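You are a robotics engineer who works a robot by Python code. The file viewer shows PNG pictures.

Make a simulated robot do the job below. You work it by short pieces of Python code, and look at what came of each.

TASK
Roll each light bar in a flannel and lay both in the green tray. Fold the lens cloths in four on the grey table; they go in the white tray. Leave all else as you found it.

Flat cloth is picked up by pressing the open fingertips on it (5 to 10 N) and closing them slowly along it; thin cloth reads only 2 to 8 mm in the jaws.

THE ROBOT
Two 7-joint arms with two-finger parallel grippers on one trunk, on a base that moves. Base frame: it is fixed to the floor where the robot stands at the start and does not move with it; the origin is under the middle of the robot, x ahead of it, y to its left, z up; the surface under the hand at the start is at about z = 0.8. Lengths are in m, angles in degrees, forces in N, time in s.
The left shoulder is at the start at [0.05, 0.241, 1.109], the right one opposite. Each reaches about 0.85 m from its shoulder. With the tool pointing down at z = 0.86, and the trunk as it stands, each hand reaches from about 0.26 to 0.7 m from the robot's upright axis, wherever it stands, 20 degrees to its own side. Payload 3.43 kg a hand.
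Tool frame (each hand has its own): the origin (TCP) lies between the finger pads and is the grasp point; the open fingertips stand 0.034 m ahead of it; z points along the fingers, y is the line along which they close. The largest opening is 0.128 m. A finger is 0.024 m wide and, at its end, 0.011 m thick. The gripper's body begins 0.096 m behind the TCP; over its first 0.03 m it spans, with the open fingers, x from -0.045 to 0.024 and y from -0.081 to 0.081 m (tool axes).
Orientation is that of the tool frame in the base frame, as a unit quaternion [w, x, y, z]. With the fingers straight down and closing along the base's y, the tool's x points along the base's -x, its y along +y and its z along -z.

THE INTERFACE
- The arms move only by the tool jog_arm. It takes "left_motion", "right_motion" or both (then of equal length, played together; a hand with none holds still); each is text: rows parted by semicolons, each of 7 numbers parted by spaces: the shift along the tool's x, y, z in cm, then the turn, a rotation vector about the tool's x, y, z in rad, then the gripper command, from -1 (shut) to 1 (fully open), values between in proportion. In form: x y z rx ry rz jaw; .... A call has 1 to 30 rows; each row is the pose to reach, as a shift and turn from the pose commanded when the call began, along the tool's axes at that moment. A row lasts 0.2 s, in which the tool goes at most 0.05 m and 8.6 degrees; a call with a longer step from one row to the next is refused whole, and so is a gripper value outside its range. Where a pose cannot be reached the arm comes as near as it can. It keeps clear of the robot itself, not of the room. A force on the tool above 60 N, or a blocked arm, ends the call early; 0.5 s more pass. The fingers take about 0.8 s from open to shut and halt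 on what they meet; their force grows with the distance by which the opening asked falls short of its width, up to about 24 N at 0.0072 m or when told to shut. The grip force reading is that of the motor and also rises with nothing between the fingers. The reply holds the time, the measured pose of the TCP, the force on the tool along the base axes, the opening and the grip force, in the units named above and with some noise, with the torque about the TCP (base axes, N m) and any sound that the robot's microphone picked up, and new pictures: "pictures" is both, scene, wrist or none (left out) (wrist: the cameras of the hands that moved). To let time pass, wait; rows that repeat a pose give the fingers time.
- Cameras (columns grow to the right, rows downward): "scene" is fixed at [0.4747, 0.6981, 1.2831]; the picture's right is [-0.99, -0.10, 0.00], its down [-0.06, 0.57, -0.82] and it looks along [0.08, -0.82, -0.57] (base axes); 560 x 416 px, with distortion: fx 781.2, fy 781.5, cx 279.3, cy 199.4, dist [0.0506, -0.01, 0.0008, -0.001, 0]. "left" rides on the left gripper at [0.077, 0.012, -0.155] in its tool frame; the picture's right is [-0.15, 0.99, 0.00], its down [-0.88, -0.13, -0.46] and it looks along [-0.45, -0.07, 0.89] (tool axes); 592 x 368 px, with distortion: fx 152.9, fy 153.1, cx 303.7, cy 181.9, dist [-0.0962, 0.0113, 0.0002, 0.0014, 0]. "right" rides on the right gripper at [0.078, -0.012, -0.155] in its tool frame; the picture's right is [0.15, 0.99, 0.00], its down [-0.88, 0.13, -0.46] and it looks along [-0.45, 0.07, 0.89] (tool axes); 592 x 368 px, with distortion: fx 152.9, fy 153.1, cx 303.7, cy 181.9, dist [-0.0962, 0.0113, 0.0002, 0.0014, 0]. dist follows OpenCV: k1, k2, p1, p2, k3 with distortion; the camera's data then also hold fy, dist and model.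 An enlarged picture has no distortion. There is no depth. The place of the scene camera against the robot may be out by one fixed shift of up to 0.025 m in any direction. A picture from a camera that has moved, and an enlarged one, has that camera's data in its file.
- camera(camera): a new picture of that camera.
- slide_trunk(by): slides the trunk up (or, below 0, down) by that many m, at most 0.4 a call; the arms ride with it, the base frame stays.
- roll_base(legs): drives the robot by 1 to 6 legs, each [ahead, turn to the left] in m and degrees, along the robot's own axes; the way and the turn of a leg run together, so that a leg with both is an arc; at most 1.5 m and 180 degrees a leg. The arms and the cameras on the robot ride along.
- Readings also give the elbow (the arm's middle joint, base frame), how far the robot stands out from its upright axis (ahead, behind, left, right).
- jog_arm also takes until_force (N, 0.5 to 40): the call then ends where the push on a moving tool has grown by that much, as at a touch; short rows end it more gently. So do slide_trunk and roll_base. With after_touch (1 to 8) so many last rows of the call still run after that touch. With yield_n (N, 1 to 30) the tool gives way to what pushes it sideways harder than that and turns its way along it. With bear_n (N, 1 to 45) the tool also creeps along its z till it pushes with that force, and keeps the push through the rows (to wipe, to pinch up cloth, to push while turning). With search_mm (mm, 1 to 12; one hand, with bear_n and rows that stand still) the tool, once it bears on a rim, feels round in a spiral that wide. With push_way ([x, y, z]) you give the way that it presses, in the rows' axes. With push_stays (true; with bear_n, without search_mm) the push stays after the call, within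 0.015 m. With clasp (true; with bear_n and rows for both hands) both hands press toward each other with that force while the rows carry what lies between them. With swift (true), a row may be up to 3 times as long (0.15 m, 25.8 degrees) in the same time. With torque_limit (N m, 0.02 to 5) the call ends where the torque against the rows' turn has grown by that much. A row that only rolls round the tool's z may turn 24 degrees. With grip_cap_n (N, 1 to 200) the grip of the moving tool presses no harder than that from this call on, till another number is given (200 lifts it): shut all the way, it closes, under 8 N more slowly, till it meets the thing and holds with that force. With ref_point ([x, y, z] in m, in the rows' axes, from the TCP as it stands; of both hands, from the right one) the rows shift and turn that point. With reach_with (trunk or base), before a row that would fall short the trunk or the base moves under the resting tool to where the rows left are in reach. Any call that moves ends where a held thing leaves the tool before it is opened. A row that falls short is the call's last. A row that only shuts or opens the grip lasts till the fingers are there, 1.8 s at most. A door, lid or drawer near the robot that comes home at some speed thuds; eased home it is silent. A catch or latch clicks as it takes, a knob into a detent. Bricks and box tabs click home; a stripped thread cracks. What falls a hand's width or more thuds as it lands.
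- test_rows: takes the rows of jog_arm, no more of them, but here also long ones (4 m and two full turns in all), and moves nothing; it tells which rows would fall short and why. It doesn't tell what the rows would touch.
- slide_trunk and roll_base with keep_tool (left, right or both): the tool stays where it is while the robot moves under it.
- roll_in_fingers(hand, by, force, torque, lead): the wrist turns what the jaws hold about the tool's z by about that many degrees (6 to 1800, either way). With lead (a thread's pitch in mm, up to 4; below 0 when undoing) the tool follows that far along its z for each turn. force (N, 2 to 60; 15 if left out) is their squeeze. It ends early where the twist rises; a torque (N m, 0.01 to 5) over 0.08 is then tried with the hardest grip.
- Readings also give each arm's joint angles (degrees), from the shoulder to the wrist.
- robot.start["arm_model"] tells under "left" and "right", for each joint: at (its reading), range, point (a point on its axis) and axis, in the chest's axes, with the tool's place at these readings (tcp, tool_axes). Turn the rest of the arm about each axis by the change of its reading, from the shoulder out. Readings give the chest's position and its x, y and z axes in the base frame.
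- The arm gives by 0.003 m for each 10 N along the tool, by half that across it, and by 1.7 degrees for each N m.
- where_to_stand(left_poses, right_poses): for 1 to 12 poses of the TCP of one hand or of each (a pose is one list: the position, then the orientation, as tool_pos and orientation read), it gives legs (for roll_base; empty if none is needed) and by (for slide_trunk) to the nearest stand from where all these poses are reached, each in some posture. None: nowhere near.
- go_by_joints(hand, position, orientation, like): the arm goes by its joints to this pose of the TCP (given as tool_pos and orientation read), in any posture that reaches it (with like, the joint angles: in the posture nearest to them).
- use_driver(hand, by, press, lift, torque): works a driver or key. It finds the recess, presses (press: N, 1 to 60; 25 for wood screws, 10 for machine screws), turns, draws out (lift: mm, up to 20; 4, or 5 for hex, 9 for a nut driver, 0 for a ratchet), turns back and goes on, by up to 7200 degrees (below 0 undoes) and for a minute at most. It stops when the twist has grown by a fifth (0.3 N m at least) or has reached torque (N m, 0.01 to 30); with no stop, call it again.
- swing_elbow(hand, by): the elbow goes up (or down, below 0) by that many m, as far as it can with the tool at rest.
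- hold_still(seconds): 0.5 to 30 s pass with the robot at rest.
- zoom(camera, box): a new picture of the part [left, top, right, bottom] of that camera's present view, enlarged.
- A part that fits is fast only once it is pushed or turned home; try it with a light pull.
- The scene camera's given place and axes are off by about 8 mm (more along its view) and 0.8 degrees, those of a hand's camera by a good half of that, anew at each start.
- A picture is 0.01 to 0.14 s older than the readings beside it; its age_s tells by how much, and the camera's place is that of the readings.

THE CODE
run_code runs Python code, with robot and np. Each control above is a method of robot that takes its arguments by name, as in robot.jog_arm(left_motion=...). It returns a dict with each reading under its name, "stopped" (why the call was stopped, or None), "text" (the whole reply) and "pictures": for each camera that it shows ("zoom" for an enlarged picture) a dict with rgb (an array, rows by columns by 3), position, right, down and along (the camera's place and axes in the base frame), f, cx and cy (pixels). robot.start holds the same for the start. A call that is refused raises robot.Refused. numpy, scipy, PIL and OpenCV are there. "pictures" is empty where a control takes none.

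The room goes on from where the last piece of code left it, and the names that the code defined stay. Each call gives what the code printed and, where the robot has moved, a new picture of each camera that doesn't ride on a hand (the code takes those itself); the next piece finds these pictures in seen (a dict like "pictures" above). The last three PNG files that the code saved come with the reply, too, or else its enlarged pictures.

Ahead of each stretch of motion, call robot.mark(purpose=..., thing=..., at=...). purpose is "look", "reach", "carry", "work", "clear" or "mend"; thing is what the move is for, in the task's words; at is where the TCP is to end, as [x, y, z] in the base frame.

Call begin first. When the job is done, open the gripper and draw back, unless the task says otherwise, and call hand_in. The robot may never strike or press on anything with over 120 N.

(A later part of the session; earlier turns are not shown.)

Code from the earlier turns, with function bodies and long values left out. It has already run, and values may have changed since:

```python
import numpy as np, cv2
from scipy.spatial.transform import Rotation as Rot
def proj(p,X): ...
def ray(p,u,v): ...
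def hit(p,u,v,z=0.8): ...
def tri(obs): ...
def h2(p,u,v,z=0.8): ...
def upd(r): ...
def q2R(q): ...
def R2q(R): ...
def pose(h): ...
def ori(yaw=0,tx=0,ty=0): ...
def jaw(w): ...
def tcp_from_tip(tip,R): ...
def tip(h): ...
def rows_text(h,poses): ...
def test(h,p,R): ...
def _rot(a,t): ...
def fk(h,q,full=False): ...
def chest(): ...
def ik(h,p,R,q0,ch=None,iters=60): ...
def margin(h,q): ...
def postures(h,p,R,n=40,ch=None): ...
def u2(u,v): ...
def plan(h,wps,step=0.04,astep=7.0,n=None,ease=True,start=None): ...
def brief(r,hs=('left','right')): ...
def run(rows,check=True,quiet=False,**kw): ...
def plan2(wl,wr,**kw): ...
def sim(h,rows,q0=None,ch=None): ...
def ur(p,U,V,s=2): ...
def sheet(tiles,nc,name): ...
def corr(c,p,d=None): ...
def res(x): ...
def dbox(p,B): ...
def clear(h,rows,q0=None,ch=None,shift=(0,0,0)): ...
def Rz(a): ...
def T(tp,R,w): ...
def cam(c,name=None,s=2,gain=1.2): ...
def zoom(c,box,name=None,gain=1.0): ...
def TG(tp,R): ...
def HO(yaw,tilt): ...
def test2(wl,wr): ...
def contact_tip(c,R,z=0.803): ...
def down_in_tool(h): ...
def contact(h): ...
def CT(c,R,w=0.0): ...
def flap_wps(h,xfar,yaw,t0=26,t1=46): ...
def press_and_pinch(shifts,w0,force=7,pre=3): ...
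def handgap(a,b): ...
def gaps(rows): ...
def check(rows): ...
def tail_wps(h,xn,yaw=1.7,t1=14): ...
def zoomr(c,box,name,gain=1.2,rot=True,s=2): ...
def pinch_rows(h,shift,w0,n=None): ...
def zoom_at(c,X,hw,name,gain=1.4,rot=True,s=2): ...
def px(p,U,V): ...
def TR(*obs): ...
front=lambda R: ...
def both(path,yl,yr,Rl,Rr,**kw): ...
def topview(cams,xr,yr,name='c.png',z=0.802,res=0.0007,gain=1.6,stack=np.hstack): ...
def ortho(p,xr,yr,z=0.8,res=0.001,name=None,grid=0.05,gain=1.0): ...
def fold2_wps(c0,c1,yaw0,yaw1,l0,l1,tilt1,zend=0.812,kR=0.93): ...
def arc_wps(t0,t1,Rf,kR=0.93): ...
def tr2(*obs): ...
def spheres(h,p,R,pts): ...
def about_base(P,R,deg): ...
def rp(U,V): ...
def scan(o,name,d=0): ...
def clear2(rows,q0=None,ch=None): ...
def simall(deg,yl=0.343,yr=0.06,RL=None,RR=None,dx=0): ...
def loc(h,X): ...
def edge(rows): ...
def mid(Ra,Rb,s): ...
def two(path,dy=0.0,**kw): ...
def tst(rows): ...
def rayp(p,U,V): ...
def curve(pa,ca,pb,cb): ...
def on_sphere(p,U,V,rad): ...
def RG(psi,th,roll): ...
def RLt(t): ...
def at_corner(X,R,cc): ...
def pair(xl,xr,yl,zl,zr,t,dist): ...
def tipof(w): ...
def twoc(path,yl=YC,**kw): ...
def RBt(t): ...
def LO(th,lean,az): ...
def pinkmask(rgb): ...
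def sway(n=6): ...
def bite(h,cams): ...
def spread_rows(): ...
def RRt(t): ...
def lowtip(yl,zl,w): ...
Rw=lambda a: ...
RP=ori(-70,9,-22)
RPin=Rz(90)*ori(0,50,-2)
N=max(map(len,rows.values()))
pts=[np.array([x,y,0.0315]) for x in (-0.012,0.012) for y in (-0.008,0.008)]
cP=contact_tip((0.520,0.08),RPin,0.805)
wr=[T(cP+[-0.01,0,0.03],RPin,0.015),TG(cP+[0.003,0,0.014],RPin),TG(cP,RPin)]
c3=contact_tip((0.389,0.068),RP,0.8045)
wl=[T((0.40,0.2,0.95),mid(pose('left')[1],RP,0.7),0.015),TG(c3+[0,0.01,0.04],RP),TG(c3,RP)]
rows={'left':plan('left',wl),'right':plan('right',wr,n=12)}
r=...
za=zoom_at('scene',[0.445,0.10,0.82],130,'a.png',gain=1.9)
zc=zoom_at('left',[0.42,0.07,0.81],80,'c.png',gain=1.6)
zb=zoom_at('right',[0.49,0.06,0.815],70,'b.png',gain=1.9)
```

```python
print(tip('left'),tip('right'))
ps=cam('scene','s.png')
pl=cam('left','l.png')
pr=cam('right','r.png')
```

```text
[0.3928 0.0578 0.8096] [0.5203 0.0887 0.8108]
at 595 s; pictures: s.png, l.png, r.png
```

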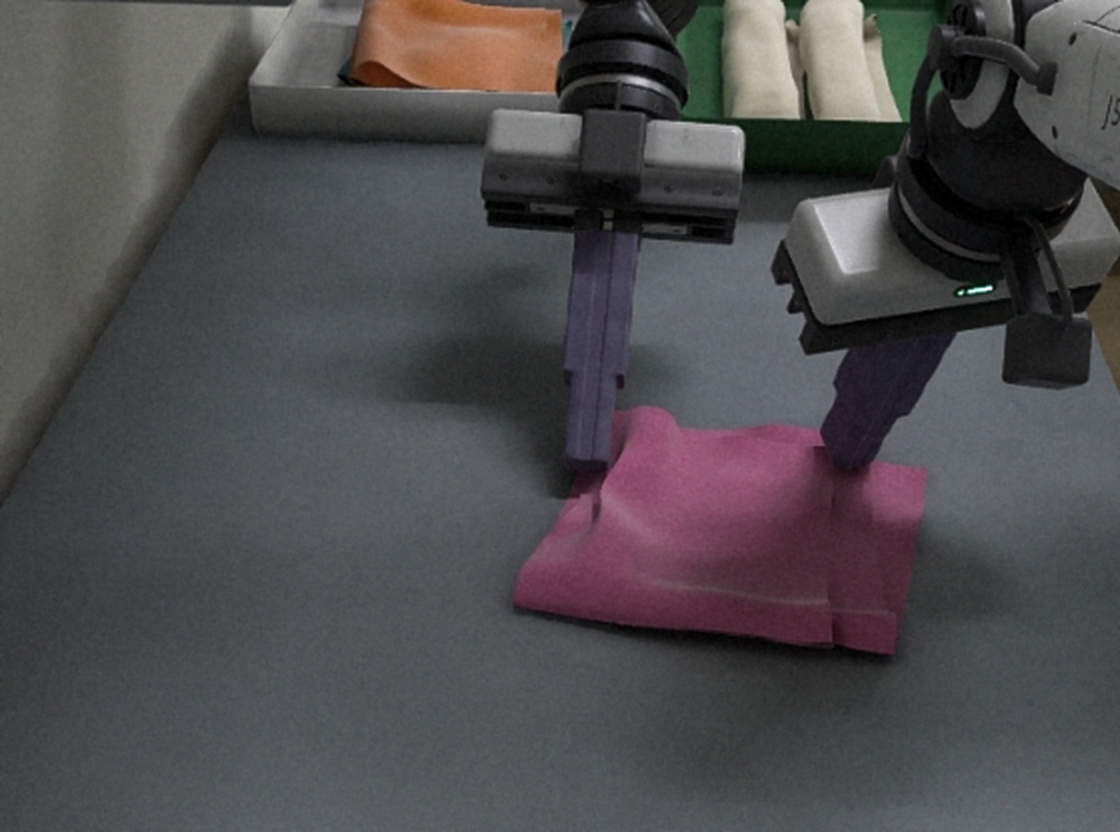

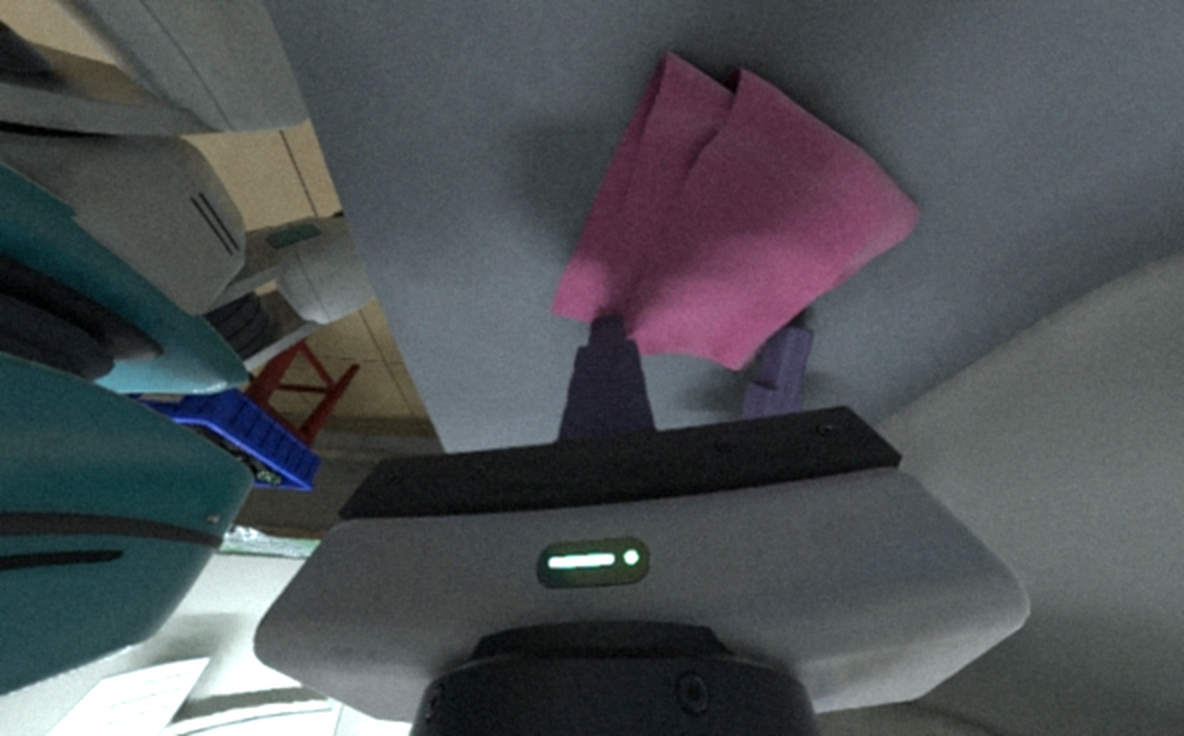

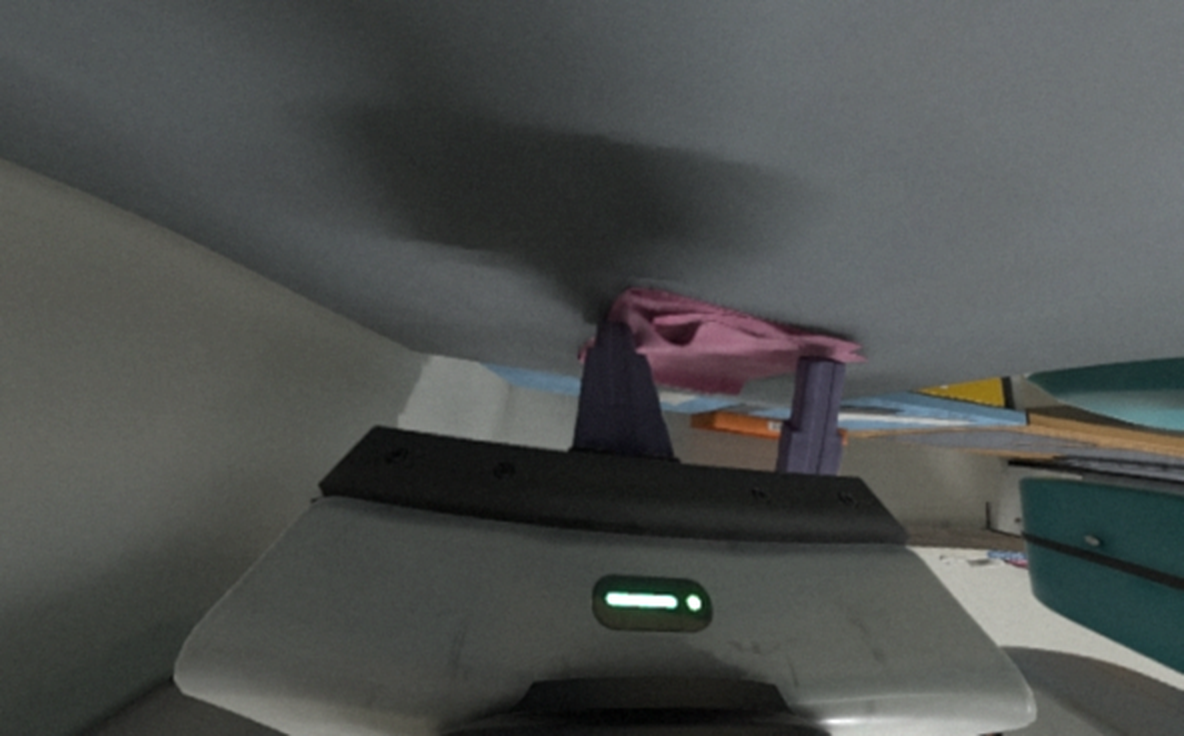

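```python
t0=tip('left'); p0,R0=pose('left')
d=np.array([-0.018,0.008,0])
robot.mark(purpose='mend',thing='pink lens cloth: smooth the pleat',at=(p0+d+[0,0,-0.003]).round(3).tolist())
dz=np.array([0,0,-0.003])
rows=[(p0+dz,R0,-1.0)]*2+[(p0+dz+d*s,R0,-1.0) for s in (0.12,0.3,0.5,0.7,0.88,1.0)]
r=run({'left':rows},bear_n=3.5,push_way=down_in_tool('left'))
brief(r)
z1=zoom_at('scene',np.array([0.45,0.11,0.81]),130,'a.png')
z2=zoom_at('right',np.array([0.46,0.07,0.81]),75,'b.png')
z3=zoom_at('left',np.array([0.44,0.11,0.81]),110,'c.png')
```

```text
t 596.6 stopped: None
  left tcp [0.3691 0.0782 0.838 ] tip [0.3745 0.0655 0.8069] F [3.5, -1.0, 3.1] w 0.0 g 18.9 q [93.1, 45.9, -105.2, 125.7, 77.9, -55.0, 14.0]
  > left joints allow a turn about the tool's z of: [190.0, -160.0]
t 596.6 stopped: None
  left tcp [0.3691 0.0782 0.838 ] tip [0.3745 0.0655 0.8069] F [3.5, -1.0, 3.1] w 0.0 g 18.9 q [93.1, 45.9, -105.2, 125.7, 77.9, -55.0, 14.0]
  right tcp [0.5195 0.0624 0.8325] tip [0.5201 0.0885 0.8108] F [-2.7, -0.7, 10.3] w 0.0 g 17.5 q [105.1, 7.3, -144.9, 73.8, -153.0, -33.7, -111.1]
  > left joints allow a turn about the tool's z of: [190.0, -160.0]
at 597 s; pictures: scene, a.png, b.png, c.png
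```

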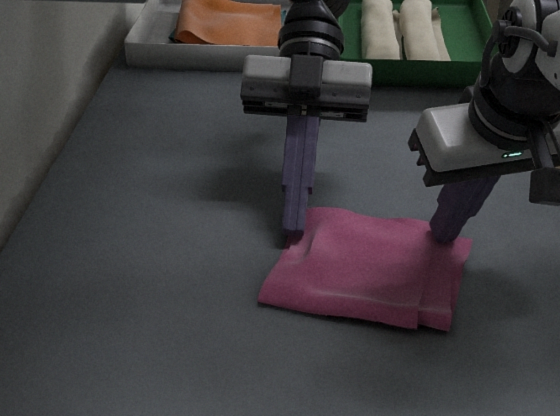

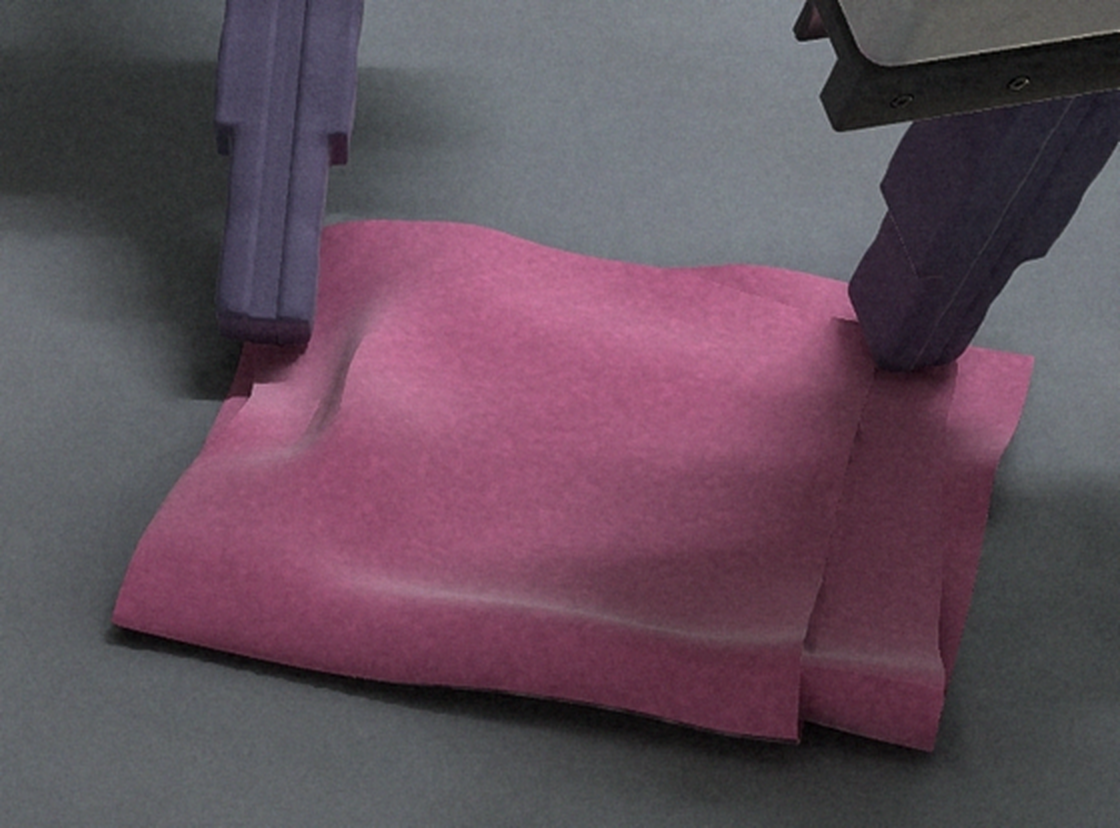

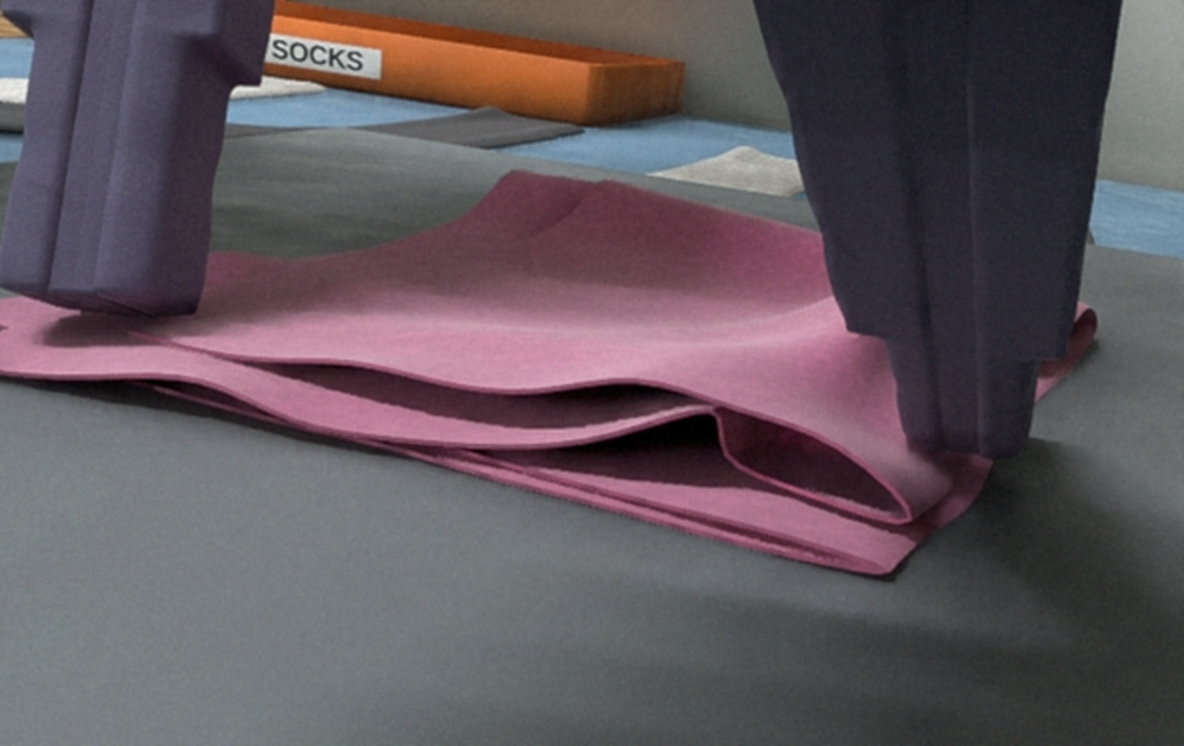

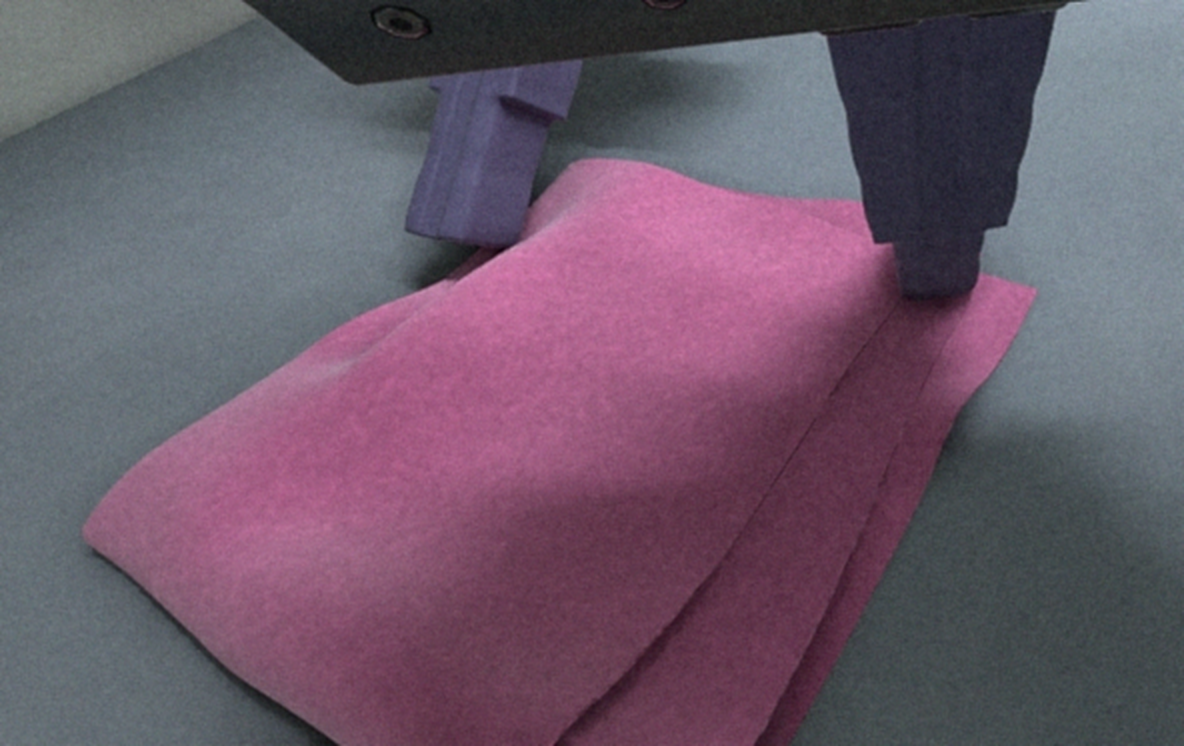

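```python
topview(['scene','left'],(0.32,0.60),(0.0,0.26),'c.png',z=0.806,res=0.0005)
```

```text
at 597 s; pictures: c.png
```

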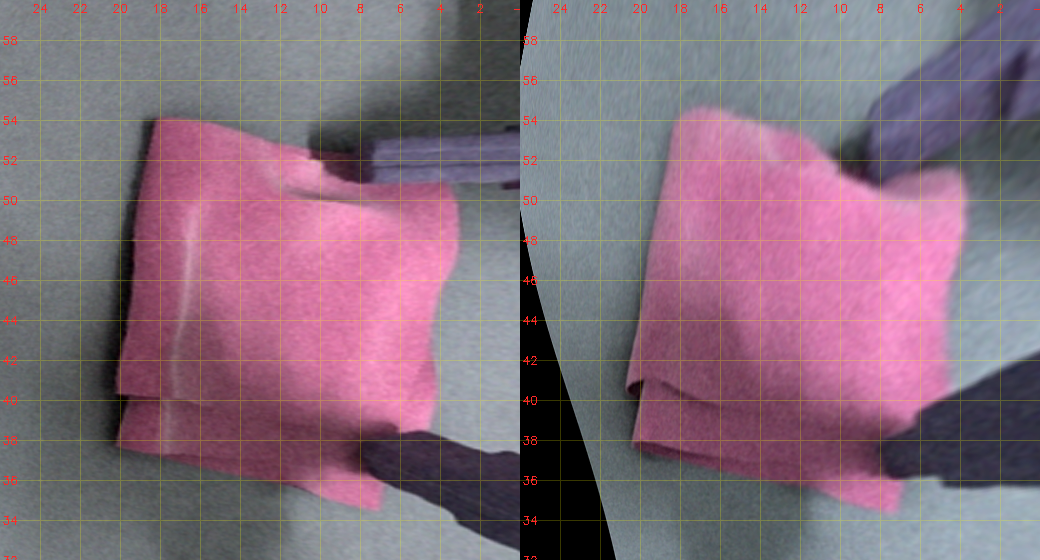

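```python
def P7(tp,R):
    q=R.as_quat(); return list(np.round(tcp_from_tip(tp,R),4))+[q[3],q[0],q[1],q[2]]
for yaw in (-8,0,10):
    for y in (0.15,0.17):
        print(yaw,y,robot.where_to_stand(right_poses=[P7([0.47,y,0.83],HO(yaw,50))])['text'][:300])
RT=T([0.46,-0.04,0.90],HO(0,50),0.045)
wr=[TG([0.522,0.080,0.83],RPin),T([0.505,0.03,0.885],mid(RPin,HO(0,50),0.35),0.02),RT]
rr=plan('right',wr)
o=clear('right',rr)
for (q,ok,pts) in o[::2]: print(np.round(q),ok)
tst({'right':rr})
```

```text
-8 0.15 legs: [[0.0, 15.0]]
by: -0.1
-8 0.17 legs: [[0.0, -90.0], [-0.075, 0.0], [0.0, 90.0]]
by: -0.2
0 0.15 legs: []
by: -0.2
0 0.17 legs: [[0.0, -45.0], [-0.1061, 0.0], [0.0, 45.0]]
by: -0.1
10 0.15 legs: [[0.075, 0.0]]
by: 0.0
10 0.17 legs: [[0.075, 0.0]]
by: 0.0
right rows 17 ik True shelf clearance 0.059 at row 1 min margin 1 q end [ 108.   15. -113.  129. -133.   88.  -59.] elbow [ 0.325 -0.304  1.199]
[ 107.    8. -145.   75. -153.  -34. -110.] True
[ 114.   13. -145.   86. -150.  -25. -108.] True
[ 119.   20. -142.  102. -145.   -7. -107.] True
[ 118.   28. -133.  113. -142.   14. -105.] True
[ 113.   32. -126.  122. -145.   34.  -97.] True
[ 112.   30. -121.  128. -146.   52.  -86.] True
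[ 110.   25. -118.  130. -142.   68.  -74.] True
[ 109.   19. -115.  130. -137.   82.  -64.] True
[ 108.   15. -113.  129. -133.   88.  -59.] True
every row is in reach
at 597 s; pictures: scene
```

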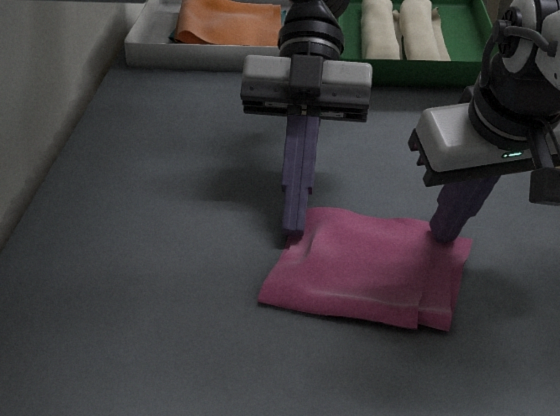

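```python
RH=HO(-8,50); RLW=ori(0,20,-35)
pR,RR=about_base([0.435,0.168,0.872],RH,-20); pL,RL_=about_base([0.41,0.325,0.905],RLW,-20)
print(pR,pL)
wr=[TG([0.522,0.082,0.828],RPin),T([0.505,0.045,0.868],mid(RPin,RR,0.33),0.015),T(pR,RR,0.048)]
wl=[TG([0.374,0.068,0.826],RP),T([0.41,0.135,0.885],mid(RP,RL_,0.5),0.015),T(pL,RL_,0.04)]
rows=plan2(wl,wr)
check(rows); tst(rows)
o=sim('right',rows['right'])
for (q,ok,pts) in o[::3]: print(np.round(q),ok)
```

```text
[0.4652 0.0032 0.872 ] [0.4954 0.1593 0.905 ]
left rows 21 ik True shelf clearance 0.053 at row 20 min margin 18 q end [ 95.  58. -96.  97. 121. -59.  16.] elbow [0.209 0.496 1.122]
right rows 21 ik True shelf clearance 0.062 at row 1 min margin 2 q end [  93.   -7. -104.   99. -126.  110.  -49.] elbow [ 0.339 -0.185  1.121]
hand gap 0.073 at row 18
every row is in reach
[ 107.    8. -145.   75. -153.  -34. -110.] True
[ 114.   15. -143.   92. -147.  -16. -109.] True
[ 111.   26. -129.  111. -144.   18. -106.] True
[ 104.   25. -118.  120. -148.   49.  -90.] True
[ 101.   15. -113.  120. -144.   75.  -74.] True
[  98.    4. -109.  114. -136.   94.  -61.] True
[  94.   -4. -105.  103. -128.  107.  -52.] True
at 597 s; pictures: scene
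```

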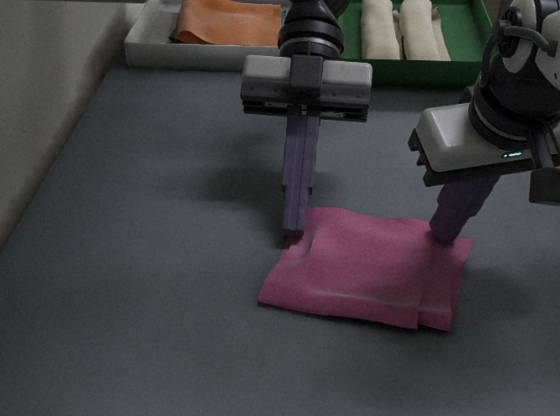

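```python
print([j['range'] for j in robot.start['arm_model']['right']['joints']] if 'joints' in robot.start['arm_model']['right'] else robot.start['arm_model']['right'].keys())
c,C=chest()
for deg in (20,26):
    ch=(c,Rz(deg).as_matrix()@C)
    qR=o[-1][0]
    rr=plan('right',[T([0.47,0.178,0.811],RH,0.048)],start=(*[x for x in (about_base(rows['right'][-1][0],rows['right'][-1][1],deg))],0))
    print(deg); clear('right',rr,q0=qR,ch=ch)
    qL=sim('left',rows['left'])[-1][0]
    RC=Rz(-8)*ori(0,0,-64)
    st=(*about_base(rows['left'][-1][0],rows['left'][-1][1],deg),0)
    ll=plan('left',[T([0.50,0.23,0.86],RC,0.04),T([0.50,0.15,0.83],RC,0.04)],start=st)
    oo=clear('left',ll,q0=qL,ch=ch)
    hold=T([0.47,0.155,0.846],RH,0.013)
    print('gap',handgap(ll[-1],hold))
    for ang in (-45,-30,-15,0):
        l2=plan('left',[TG([0.503,0.16,0.842],Rz(-8)*ori(0,0,ang))],start=ll[-1]); clear('left',l2,q0=oo[-1][0],ch=ch); print(ang,'gap',handgap(l2[-1],hold))
```

```text
dict_keys(['at', 'range', 'point', 'axis', 'slides', 'tcp', 'tool_axes'])
20
right rows 4 ik True shelf clearance 0.122 at row 0 min margin 7 q end [  88.   -7. -111.   90. -132.  101.  -51.] elbow [ 0.38 -0.05  1.09]
left rows 10 ik False shelf clearance 0.110 at row 5 min margin 0 q end [  75.   -5.  -87.    2.  145. -101.  -23.] elbow [0.241 0.302 1.031]
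gap 0.012896115960602871
left rows 5 ik False shelf clearance 0.055 at row 4 min margin 0 q end [ 83.  -9. -95.   2. 137. -98. -18.] elbow [0.252 0.284 1.068]
-45 gap 0.014111734281941934
left rows 7 ik False shelf clearance -0.004 at row 6 min margin 0 q end [  87.  -14. -100.    2.  129.  -96.  -12.] elbow [0.256 0.256 1.088]
-30 gap 0.01429170551391092
left rows 10 ik False shelf clearance -0.029 at row 9 min margin 0 q end [  89.  -21. -105.    2.  120.  -95.   -6.] elbow [0.256 0.221 1.101]
-15 gap 0.015762750092351337
left rows 12 ik False shelf clearance -0.038 at row 11 min margin 0 q end [ 90. -23. -89.   2.  95. -96.  -3.] elbow [0.255 0.209 1.11 ]
0 gap 0.017013312052279003
26
right rows 4 ik True shelf clearance 0.103 at row 3 min margin 6 q end [  88.   -0. -111.   95. -131.  104.  -46.] elbow [ 0.402 -0.038  1.092]
left rows 11 ik False shelf clearance 0.110 at row 8 min margin 0 q end [  75.  -11.  -87.    2.  144. -100.  -22.] elbow [0.217 0.298 1.035]
gap 0.01289611596060282
left rows 5 ik False shelf clearance 0.060 at row 4 min margin 0 q end [ 83. -15. -97.   2. 138. -96. -17.] elbow [0.227 0.279 1.071]
-45 gap 0.014111734281941934
left rows 7 ik False shelf clearance 0.002 at row 6 min margin 0 q end [  87.  -20. -103.    2.  131.  -94.  -12.] elbow [0.231 0.252 1.089]
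-30 gap 0.01429170551391092
left rows 10 ik False shelf clearance -0.019 at row 9 min margin 0 q end [ 89. -23. -89.   2. 107. -93.  -9.] elbow [0.232 0.236 1.104]
-15 gap 0.015762750092351337
left rows 12 ik False shelf clearance -0.025 at row 11 min margin 0 q end [ 90. -23. -83.   2.  95. -93.  -9.] elbow [0.232 0.236 1.11 ]
0 gap 0.017013312052279003
at 597 s; pictures: none, as the robot has not moved
```

```python
c,C=chest(); b0=np.array([c[0],c[1],0])
def arc(a,deg):
    t=np.radians(deg); return np.array([a*np.sin(t)/t,a*(1-np.cos(t))/t,0]) if deg else np.array([a,0,0])
def pre(P,R,a,deg):
    return b0+Rz(-deg).apply(np.asarray(P)-b0-arc(a,deg)),Rz(-deg)*R
qR0=np.array([93,-7,-104,99,-126,110,-49.]); qL0=np.array([95,58,-96,97,121,-59,16.])
def LC(roll,ob,yaw=-8): return Rz(yaw)*Rot.from_euler('x',roll,degrees=True)*ori(0,ob,0)
for a,deg in [(0.05,10),(0.05,15),(0.05,20),(0.07,10),(0.07,15),(0.07,20)]:
    out=[]
    for nm,h,tp,R,q0 in [('Rp','right',[0.47,0.185,0.811],RH,qR0),('Rh','right',[0.47,0.155,0.85],RH,qR0),('L0','left',[0.505,0.15,0.83],LC(-64,0),qL0),('L12','left',[0.505,0.15,0.83],LC(-64,12),qL0),('L20','left',[0.505,0.15,0.83],LC(-64,20),qL0),('U12','left',[0.505,0.16,0.845],LC(-25,12),qL0)]:
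        P_,R_=pre(tp,R,a,deg)
        st=fk(h,q0,True)
        q,ok=ik(h,tcp_from_tip(P_,R_),R_,q0,None)
        w=robot.where_to_stand(**{h+'_poses':[P7(P_,R_)]})['text'].replace('\n',' ')
        out.append('%s %s m%.0f q4 %.0f %s'%(nm,ok,margin(h,q),q[3],'OK' if 'legs: [] by: 0.0' in w else w[:60]))
    print(a,deg,out)
hold=T([0.47,0.155,0.846],RH,0.013)
for ob in (0,12,20):
    for x in (0.505,0.512):
        print(ob,x,[round(handgap(T([x,0.15,0.83],LC(-64,ob),0.04),hold),3)]+[round(handgap(TG([x,0.16,0.842],LC(r_,ob)),T([0.47,0.155,0.846],RH,0.035)),3) for r_ in (-45,-30,-15,0)])
```

```text
0.05 10 ['Rp True m2 q4 85 legs: [[0.0, 15.0]] by: -0.1', 'Rh True m8 q4 96 OK', 'L0 True m14 q4 62 legs: [[0.075, 0.0]] by: 0.0', 'L12 True m16 q4 80 OK', 'L20 True m17 q4 90 OK', 'U12 True m43 q4 99 OK']
0.05 15 ['Rp True m7 q4 90 legs: [] by: -0.2', 'Rh True m6 q4 100 legs: [[0.0, -90.0], [-0.075, 0.0], [0.0, 90.0]] by: 0.0', 'L0 True m15 q4 53 legs: [[0.075, 0.0]] by: 0.0', 'L12 True m17 q4 73 legs: [] by: -0.1', 'L20 True m19 q4 84 OK', 'U12 True m44 q4 93 OK']
0.05 20 ['Rp True m8 q4 94 legs: [[0.0, -90.0], [-0.075, 0.0], [0.0, 90.0]] by: 0.0', 'Rh True m3 q4 104 legs: [] by: -0.1', 'L0 True m16 q4 42 legs: [[0.075, 0.0]] by: -0.1', 'L12 True m18 q4 66 legs: [[0.075, 0.0]] by: 0.0', 'L20 True m20 q4 78 legs: [] by: -0.1', 'U12 True m45 q4 87 OK']
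0.07 10 ['Rp True m1 q4 87 legs: [[0.0, -90.0], [-0.075, 0.0], [0.0, 90.0]] by: 0.0', 'Rh True m6 q4 98 OK', 'L0 True m15 q4 69 legs: [[0.075, 0.0]] by: 0.0', 'L12 True m16 q4 85 OK', 'L20 True m17 q4 95 OK', 'U12 True m40 q4 104 OK']
0.07 15 ['Rp True m6 q4 92 legs: [] by: 0.1', 'Rh True m3 q4 102 OK', 'L0 True m16 q4 62 legs: [[0.075, 0.0]] by: 0.0', 'L12 True m17 q4 80 OK', 'L20 True m19 q4 90 OK', 'U12 True m44 q4 98 OK']
0.07 20 ['Rp True m5 q4 96 legs: [] by: 0.1', 'Rh True m1 q4 106 OK', 'L0 True m16 q4 53 legs: [[0.075, 0.0]] by: 0.0', 'L12 True m18 q4 73 legs: [] by: -0.1', 'L20 True m21 q4 84 OK', 'U12 True m45 q4 92 OK']
0 0.505 [np.float64(0.017), np.float64(0.015), np.float64(0.015), np.float64(0.016), np.float64(0.019)]
0 0.512 [np.float64(0.024), np.float64(0.022), np.float64(0.022), np.float64(0.022), np.float64(0.025)]
12 0.505 [np.float64(0.012), np.float64(0.011), np.float64(0.01), np.float64(0.011), np.float64(0.013)]
12 0.512 [np.float64(0.019), np.float64(0.017), np.float64(0.017), np.float64(0.011), np.float64(0.019)]
20 0.505 [np.float64(0.008), np.float64(0.009), np.float64(0.007), np.float64(0.004), np.float64(0.009)]
20 0.512 [np.float64(0.015), np.float64(0.015), np.float64(0.012), np.float64(0.006), np.float64(0.012)]
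at 597 s; pictures: scene
```

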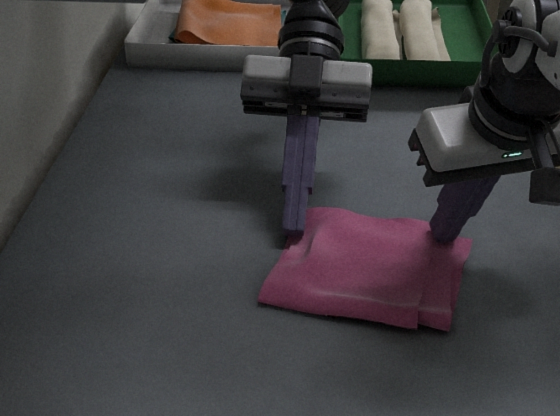

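```python
z1=zoom_at('left',np.array([0.39,0.188,0.81]),35,'a.png',gain=1.9)
z2=zoom_at('scene',np.array([0.40,0.188,0.81]),48,'b.png',gain=1.9)
z3=zoom_at('scene',np.array([0.515,0.175,0.81]),48,'c.png',gain=1.9)
print(z1['position'])
```

```text
[0.3289 0.2049 0.9525]
at 597 s; pictures: a.png, b.png, c.png
```

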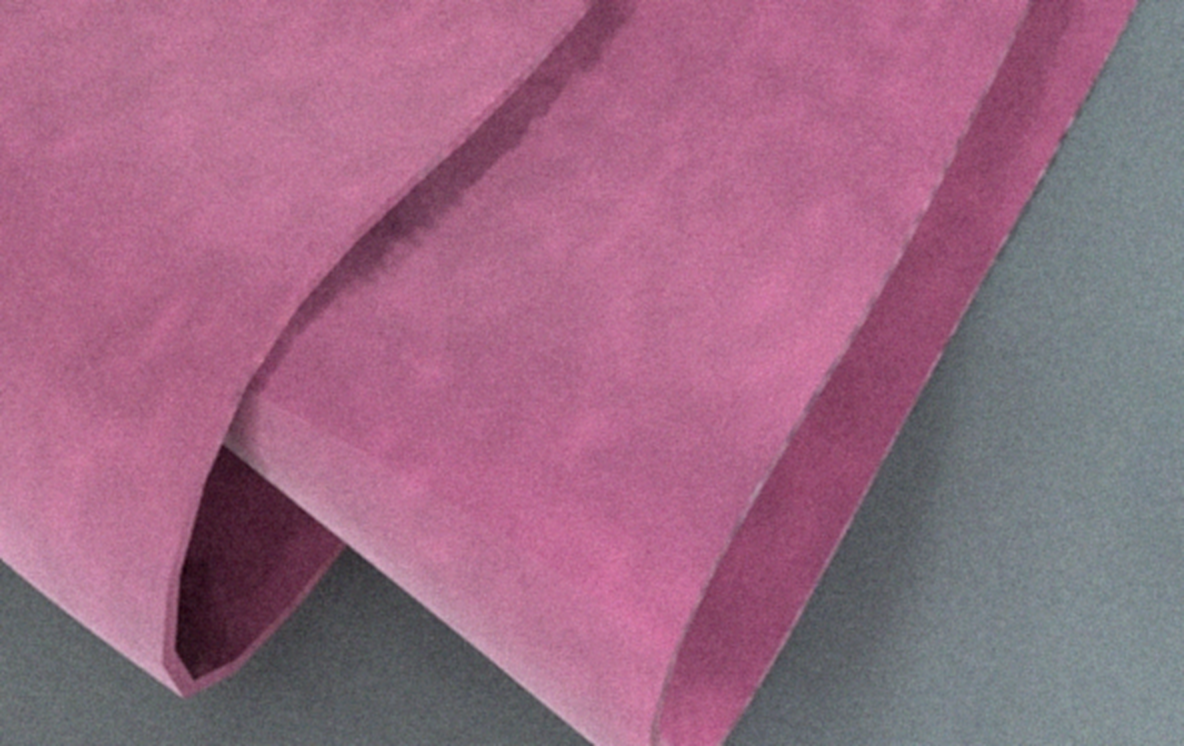

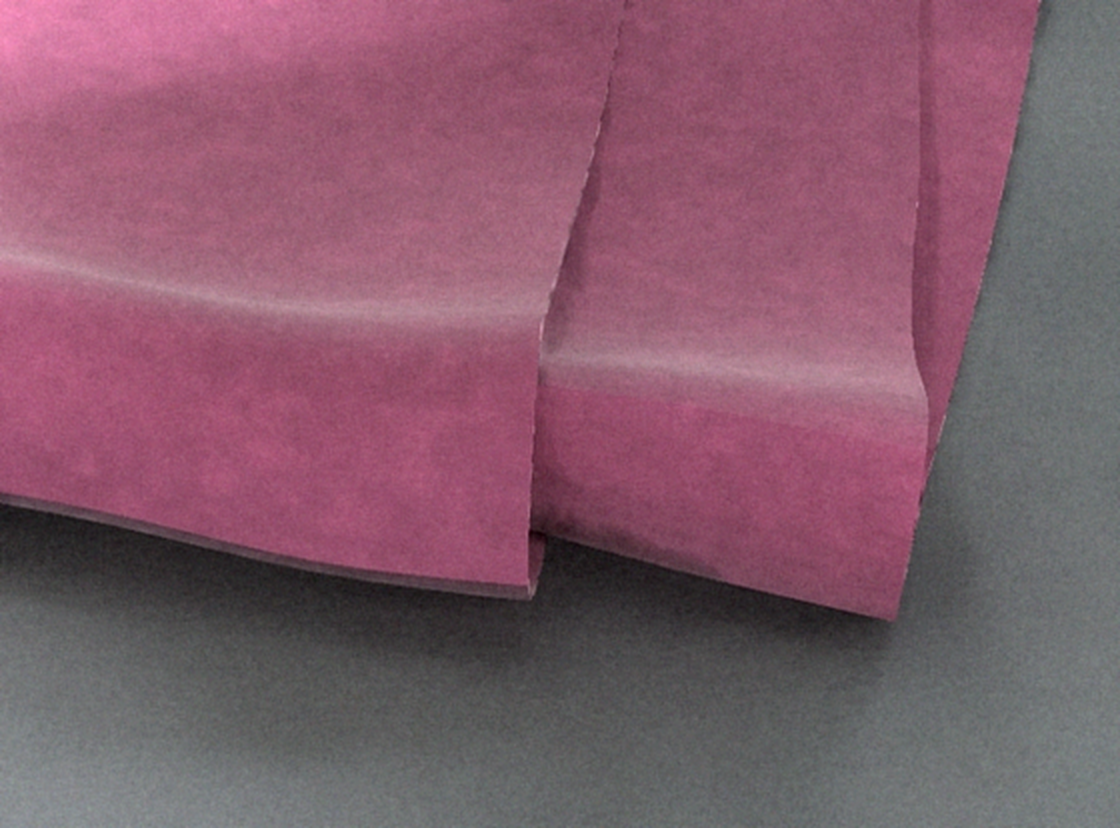

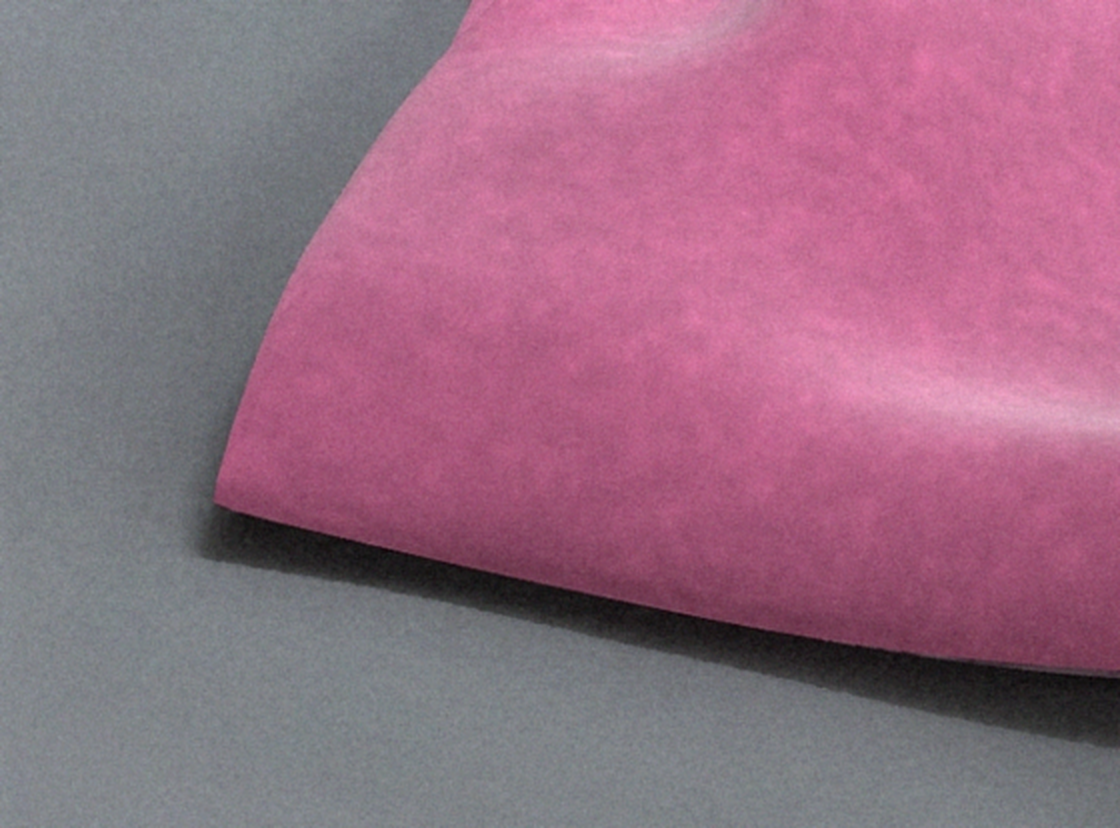

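```python
print(TR((z1,188,695),(z2,528,598)),TR((z1,163,662),(z2,528,583)))
cu=curve(z1,[(165,620),(172,570),(195,495),(220,435),(250,372),(300,300),(355,238),(450,147),(560,35)],z2,[(528,583),(530,500),(535,400),(540,325),(555,280),(580,200),(605,100),(625,0)])
print(TR((z1,240,668),(z2,545,560)), hit(z1,*px(z1,240,668),0.803),hit(z1,*px(z1,345,548),0.803))
for U,V in [(217,503),(500,577),(800,640),(1100,672)]: print(hit(z3,*px(z3,U,V),0.810).round(4))
```

```text
(array([0.4035, 0.2071, 0.8099]), np.float64(0.1)) (array([0.4041, 0.2067, 0.8115]), np.float64(6.5))
   [0.4038 0.205  0.8152] 0.3
   [0.4038 0.2032 0.8172] 0.3
   [0.4037 0.2005 0.8188] 0.3
   [0.4036 0.1981 0.8197] 0.2
   [0.4034 0.1955 0.8204] 0.2
   [0.4031 0.1922 0.8199] 0.1
   [0.4027 0.1888 0.8184] 0.1
   [0.402  0.1831 0.8146] 0.1
   [0.4006 0.1756 0.8109] 0.0
(array([0.4016, 0.2052, 0.8111]), np.float64(7.7)) [0.4049 0.2056 0.803 ] [0.4023 0.1999 0.803 ]
[0.5401 0.1865 0.81  ]
[0.5183 0.1924 0.81  ]
[0.4957 0.1969 0.81  ]
[0.4737 0.1981 0.81  ]
at 597 s; pictures: none, as the robot has not moved
```

```python
RV=ori(-8,0,0); w0=0.048
ny=Rz(-8).apply([0,1,0]); nx=Rz(-8).apply([1,0,0])
nose=np.array([0.490,0.197,0]); cen=nose+ny*(0.007-w0/2)
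print(cen)
wr=[TG([0.522,0.082,0.828],RPin),T([0.505,0.03,0.885],mid(RPin,HO(0,50),0.33),0.015),T([0.43,-0.045,0.97],HO(0,50),0.04)]
wl=[TG([0.375,0.068,0.826],RP),T([0.42,0.135,0.865],mid(RP,RV,0.5),0.025),T(cen+[-0.004,-0.002,0.85],RV,w0),T(cen+[0,0,0.83],RV,w0)]
rows=plan2(wl,wr)
check(rows); ok=tst(rows)
# later poses
oL=sim('left',rows['left']); oR=sim('right',rows['right'])
st=rows['left'][-1]
l2=plan('left',[T([0.487,0.165,0.806],RV,0.013),T([0.487,0.165,0.83],LC(-35,0),0.013),T([0.487,0.165,0.832],LC(-62,0),0.013)],start=st); o2=clear('left',l2,q0=oL[-1][0])
l2=plan('left',[T([0.487,0.165,0.806],RV,0.013),T([0.487,0.165,0.83],LC(-35,6),0.013),T([0.487,0.165,0.832],LC(-62,12),0.013)],start=st); o2=clear('left',l2,q0=oL[-1][0])
l3=plan('left',[TG([0.485,0.13,0.90],LC(-40,6,-4)),TG([0.48,0.05,0.95],LC(-15,0,0))],start=l2[-1]); o3=clear('left',l3,q0=o2[-1][0])
r3=plan('right',[T([0.42,0.03,0.98],HO(0,50),0.04),T([0.448,0.05,0.95],HO(0,50),0.04)],start=rows['right'][-1]); clear('right',r3,q0=oR[-1][0])
print(handgap(l3[-1],r3[-1]))
print(robot.where_to_stand(left_poses=[P7([0.487,0.165,0.832],LC(-62,0))])['text'],robot.where_to_stand(left_poses=[P7([0.487,0.165,0.832],LC(-62,12))])['text'],robot.where_to_stand(right_poses=[P7([0.448,0.05,0.95],HO(0,50))])['text'])
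```

```text
[0.4876 0.1802 0.    ]
left rows 17 ik True shelf clearance 0.018 at row 15 min margin 18 q end [ 100.   35. -106.   90.   98.  -80.   45.] elbow [0.293 0.404 1.151]
right rows 17 ik True shelf clearance 0.060 at row 1 min margin 2 q end [ 126.   16. -110.  134. -116.   83.  -57.] elbow [ 0.284 -0.305  1.283]
hand gap 0.069 at row 7
every row is in reach
left rows 13 ik True shelf clearance 0.021 at row 4 min margin 18 q end [ 69.  49. -84.  65. 146. -76.  -9.] elbow [0.236 0.463 1.035]
left rows 13 ik True shelf clearance 0.024 at row 0 min margin 17 q end [ 66.  59. -83.  82. 147. -58.  -8.] elbow [0.191 0.499 1.04 ]
left rows 9 ik True shelf clearance 0.023 at row 8 min margin 21 q end [108.  27. -98.  85. 114. -79.  57.] elbow [0.304 0.363 1.196]
right rows 5 ik True shelf clearance 0.178 at row 4 min margin 13 q end [ 121.   -2. -109.  116. -115.   83.  -57.] elbow [ 0.301 -0.209  1.264]
0.01496415079984386
legs: [[0.075, 0.0]]
by: 0.0 legs: []
by: 0.0 legs: []
by: 0.0
at 597 s; pictures: scene
```

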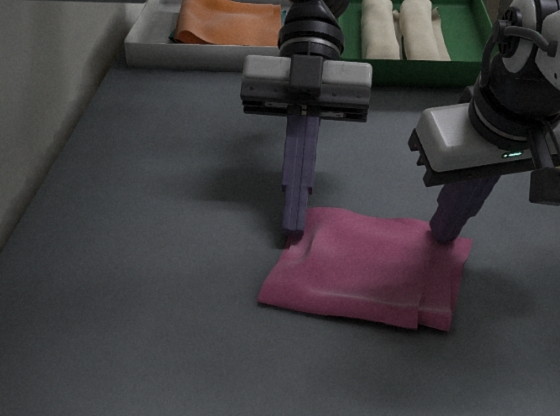

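```python
RV=LC(0,6)
wl=[TG([0.375,0.068,0.826],RP),T([0.42,0.135,0.865],mid(RP,RV,0.5),0.025),T(cen+[-0.004,-0.002,0.85],RV,w0),T(cen+[0,0,0.83],RV,w0)]
rows=plan2(wl,wr); check(rows)
robot.mark(purpose='reach',thing='pink lens cloth',at=np.round(wl[-1][0],3).tolist())
r=run(rows)
z1=zoom_at('scene',np.array([0.46,0.13,0.81]),130,'a.png')
z2=zoom_at('left',np.array([0.47,0.17,0.81]),80,'b.png')
topview(['scene','left','right'],(0.32,0.60),(0.0,0.26),'c.png',z=0.806,res=0.0006)
```

```text
left rows 17 ik True shelf clearance 0.046 at row 15 min margin 18 q end [ 100.   39. -106.   98.   92.  -76.   50.] elbow [0.282 0.421 1.15 ]
right rows 17 ik True shelf clearance 0.060 at row 1 min margin 2 q end [ 126.   16. -110.  134. -116.   83.  -57.] elbow [ 0.284 -0.305  1.283]
hand gap 0.073 at row 7
t 600.8 stopped: None
  left tcp [0.4842 0.1814 0.862 ] tip [0.4876 0.181  0.8282] F [-1.0, -1.0, 1.3] w 0.0476 g 0.1 q [99.4, 38.8, -104.9, 97.5, 91.7, -76.6, 50.1]
  right tcp [ 0.4028 -0.0447  0.9873] tip [ 0.4289 -0.0449  0.9655] F [-0.4, 0.9, -0.9] w 0.0395 g 0.0 q [117.1, 17.2, -103.9, 134.5, -119.9, 91.8, -60.3]
  > left joints allow a turn about the tool's z of: [220.0, -120.0]
  > right joints allow a turn about the tool's z of: [250.0, -140.0]
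at 601 s; pictures: scene, a.png, b.png, c.png
```

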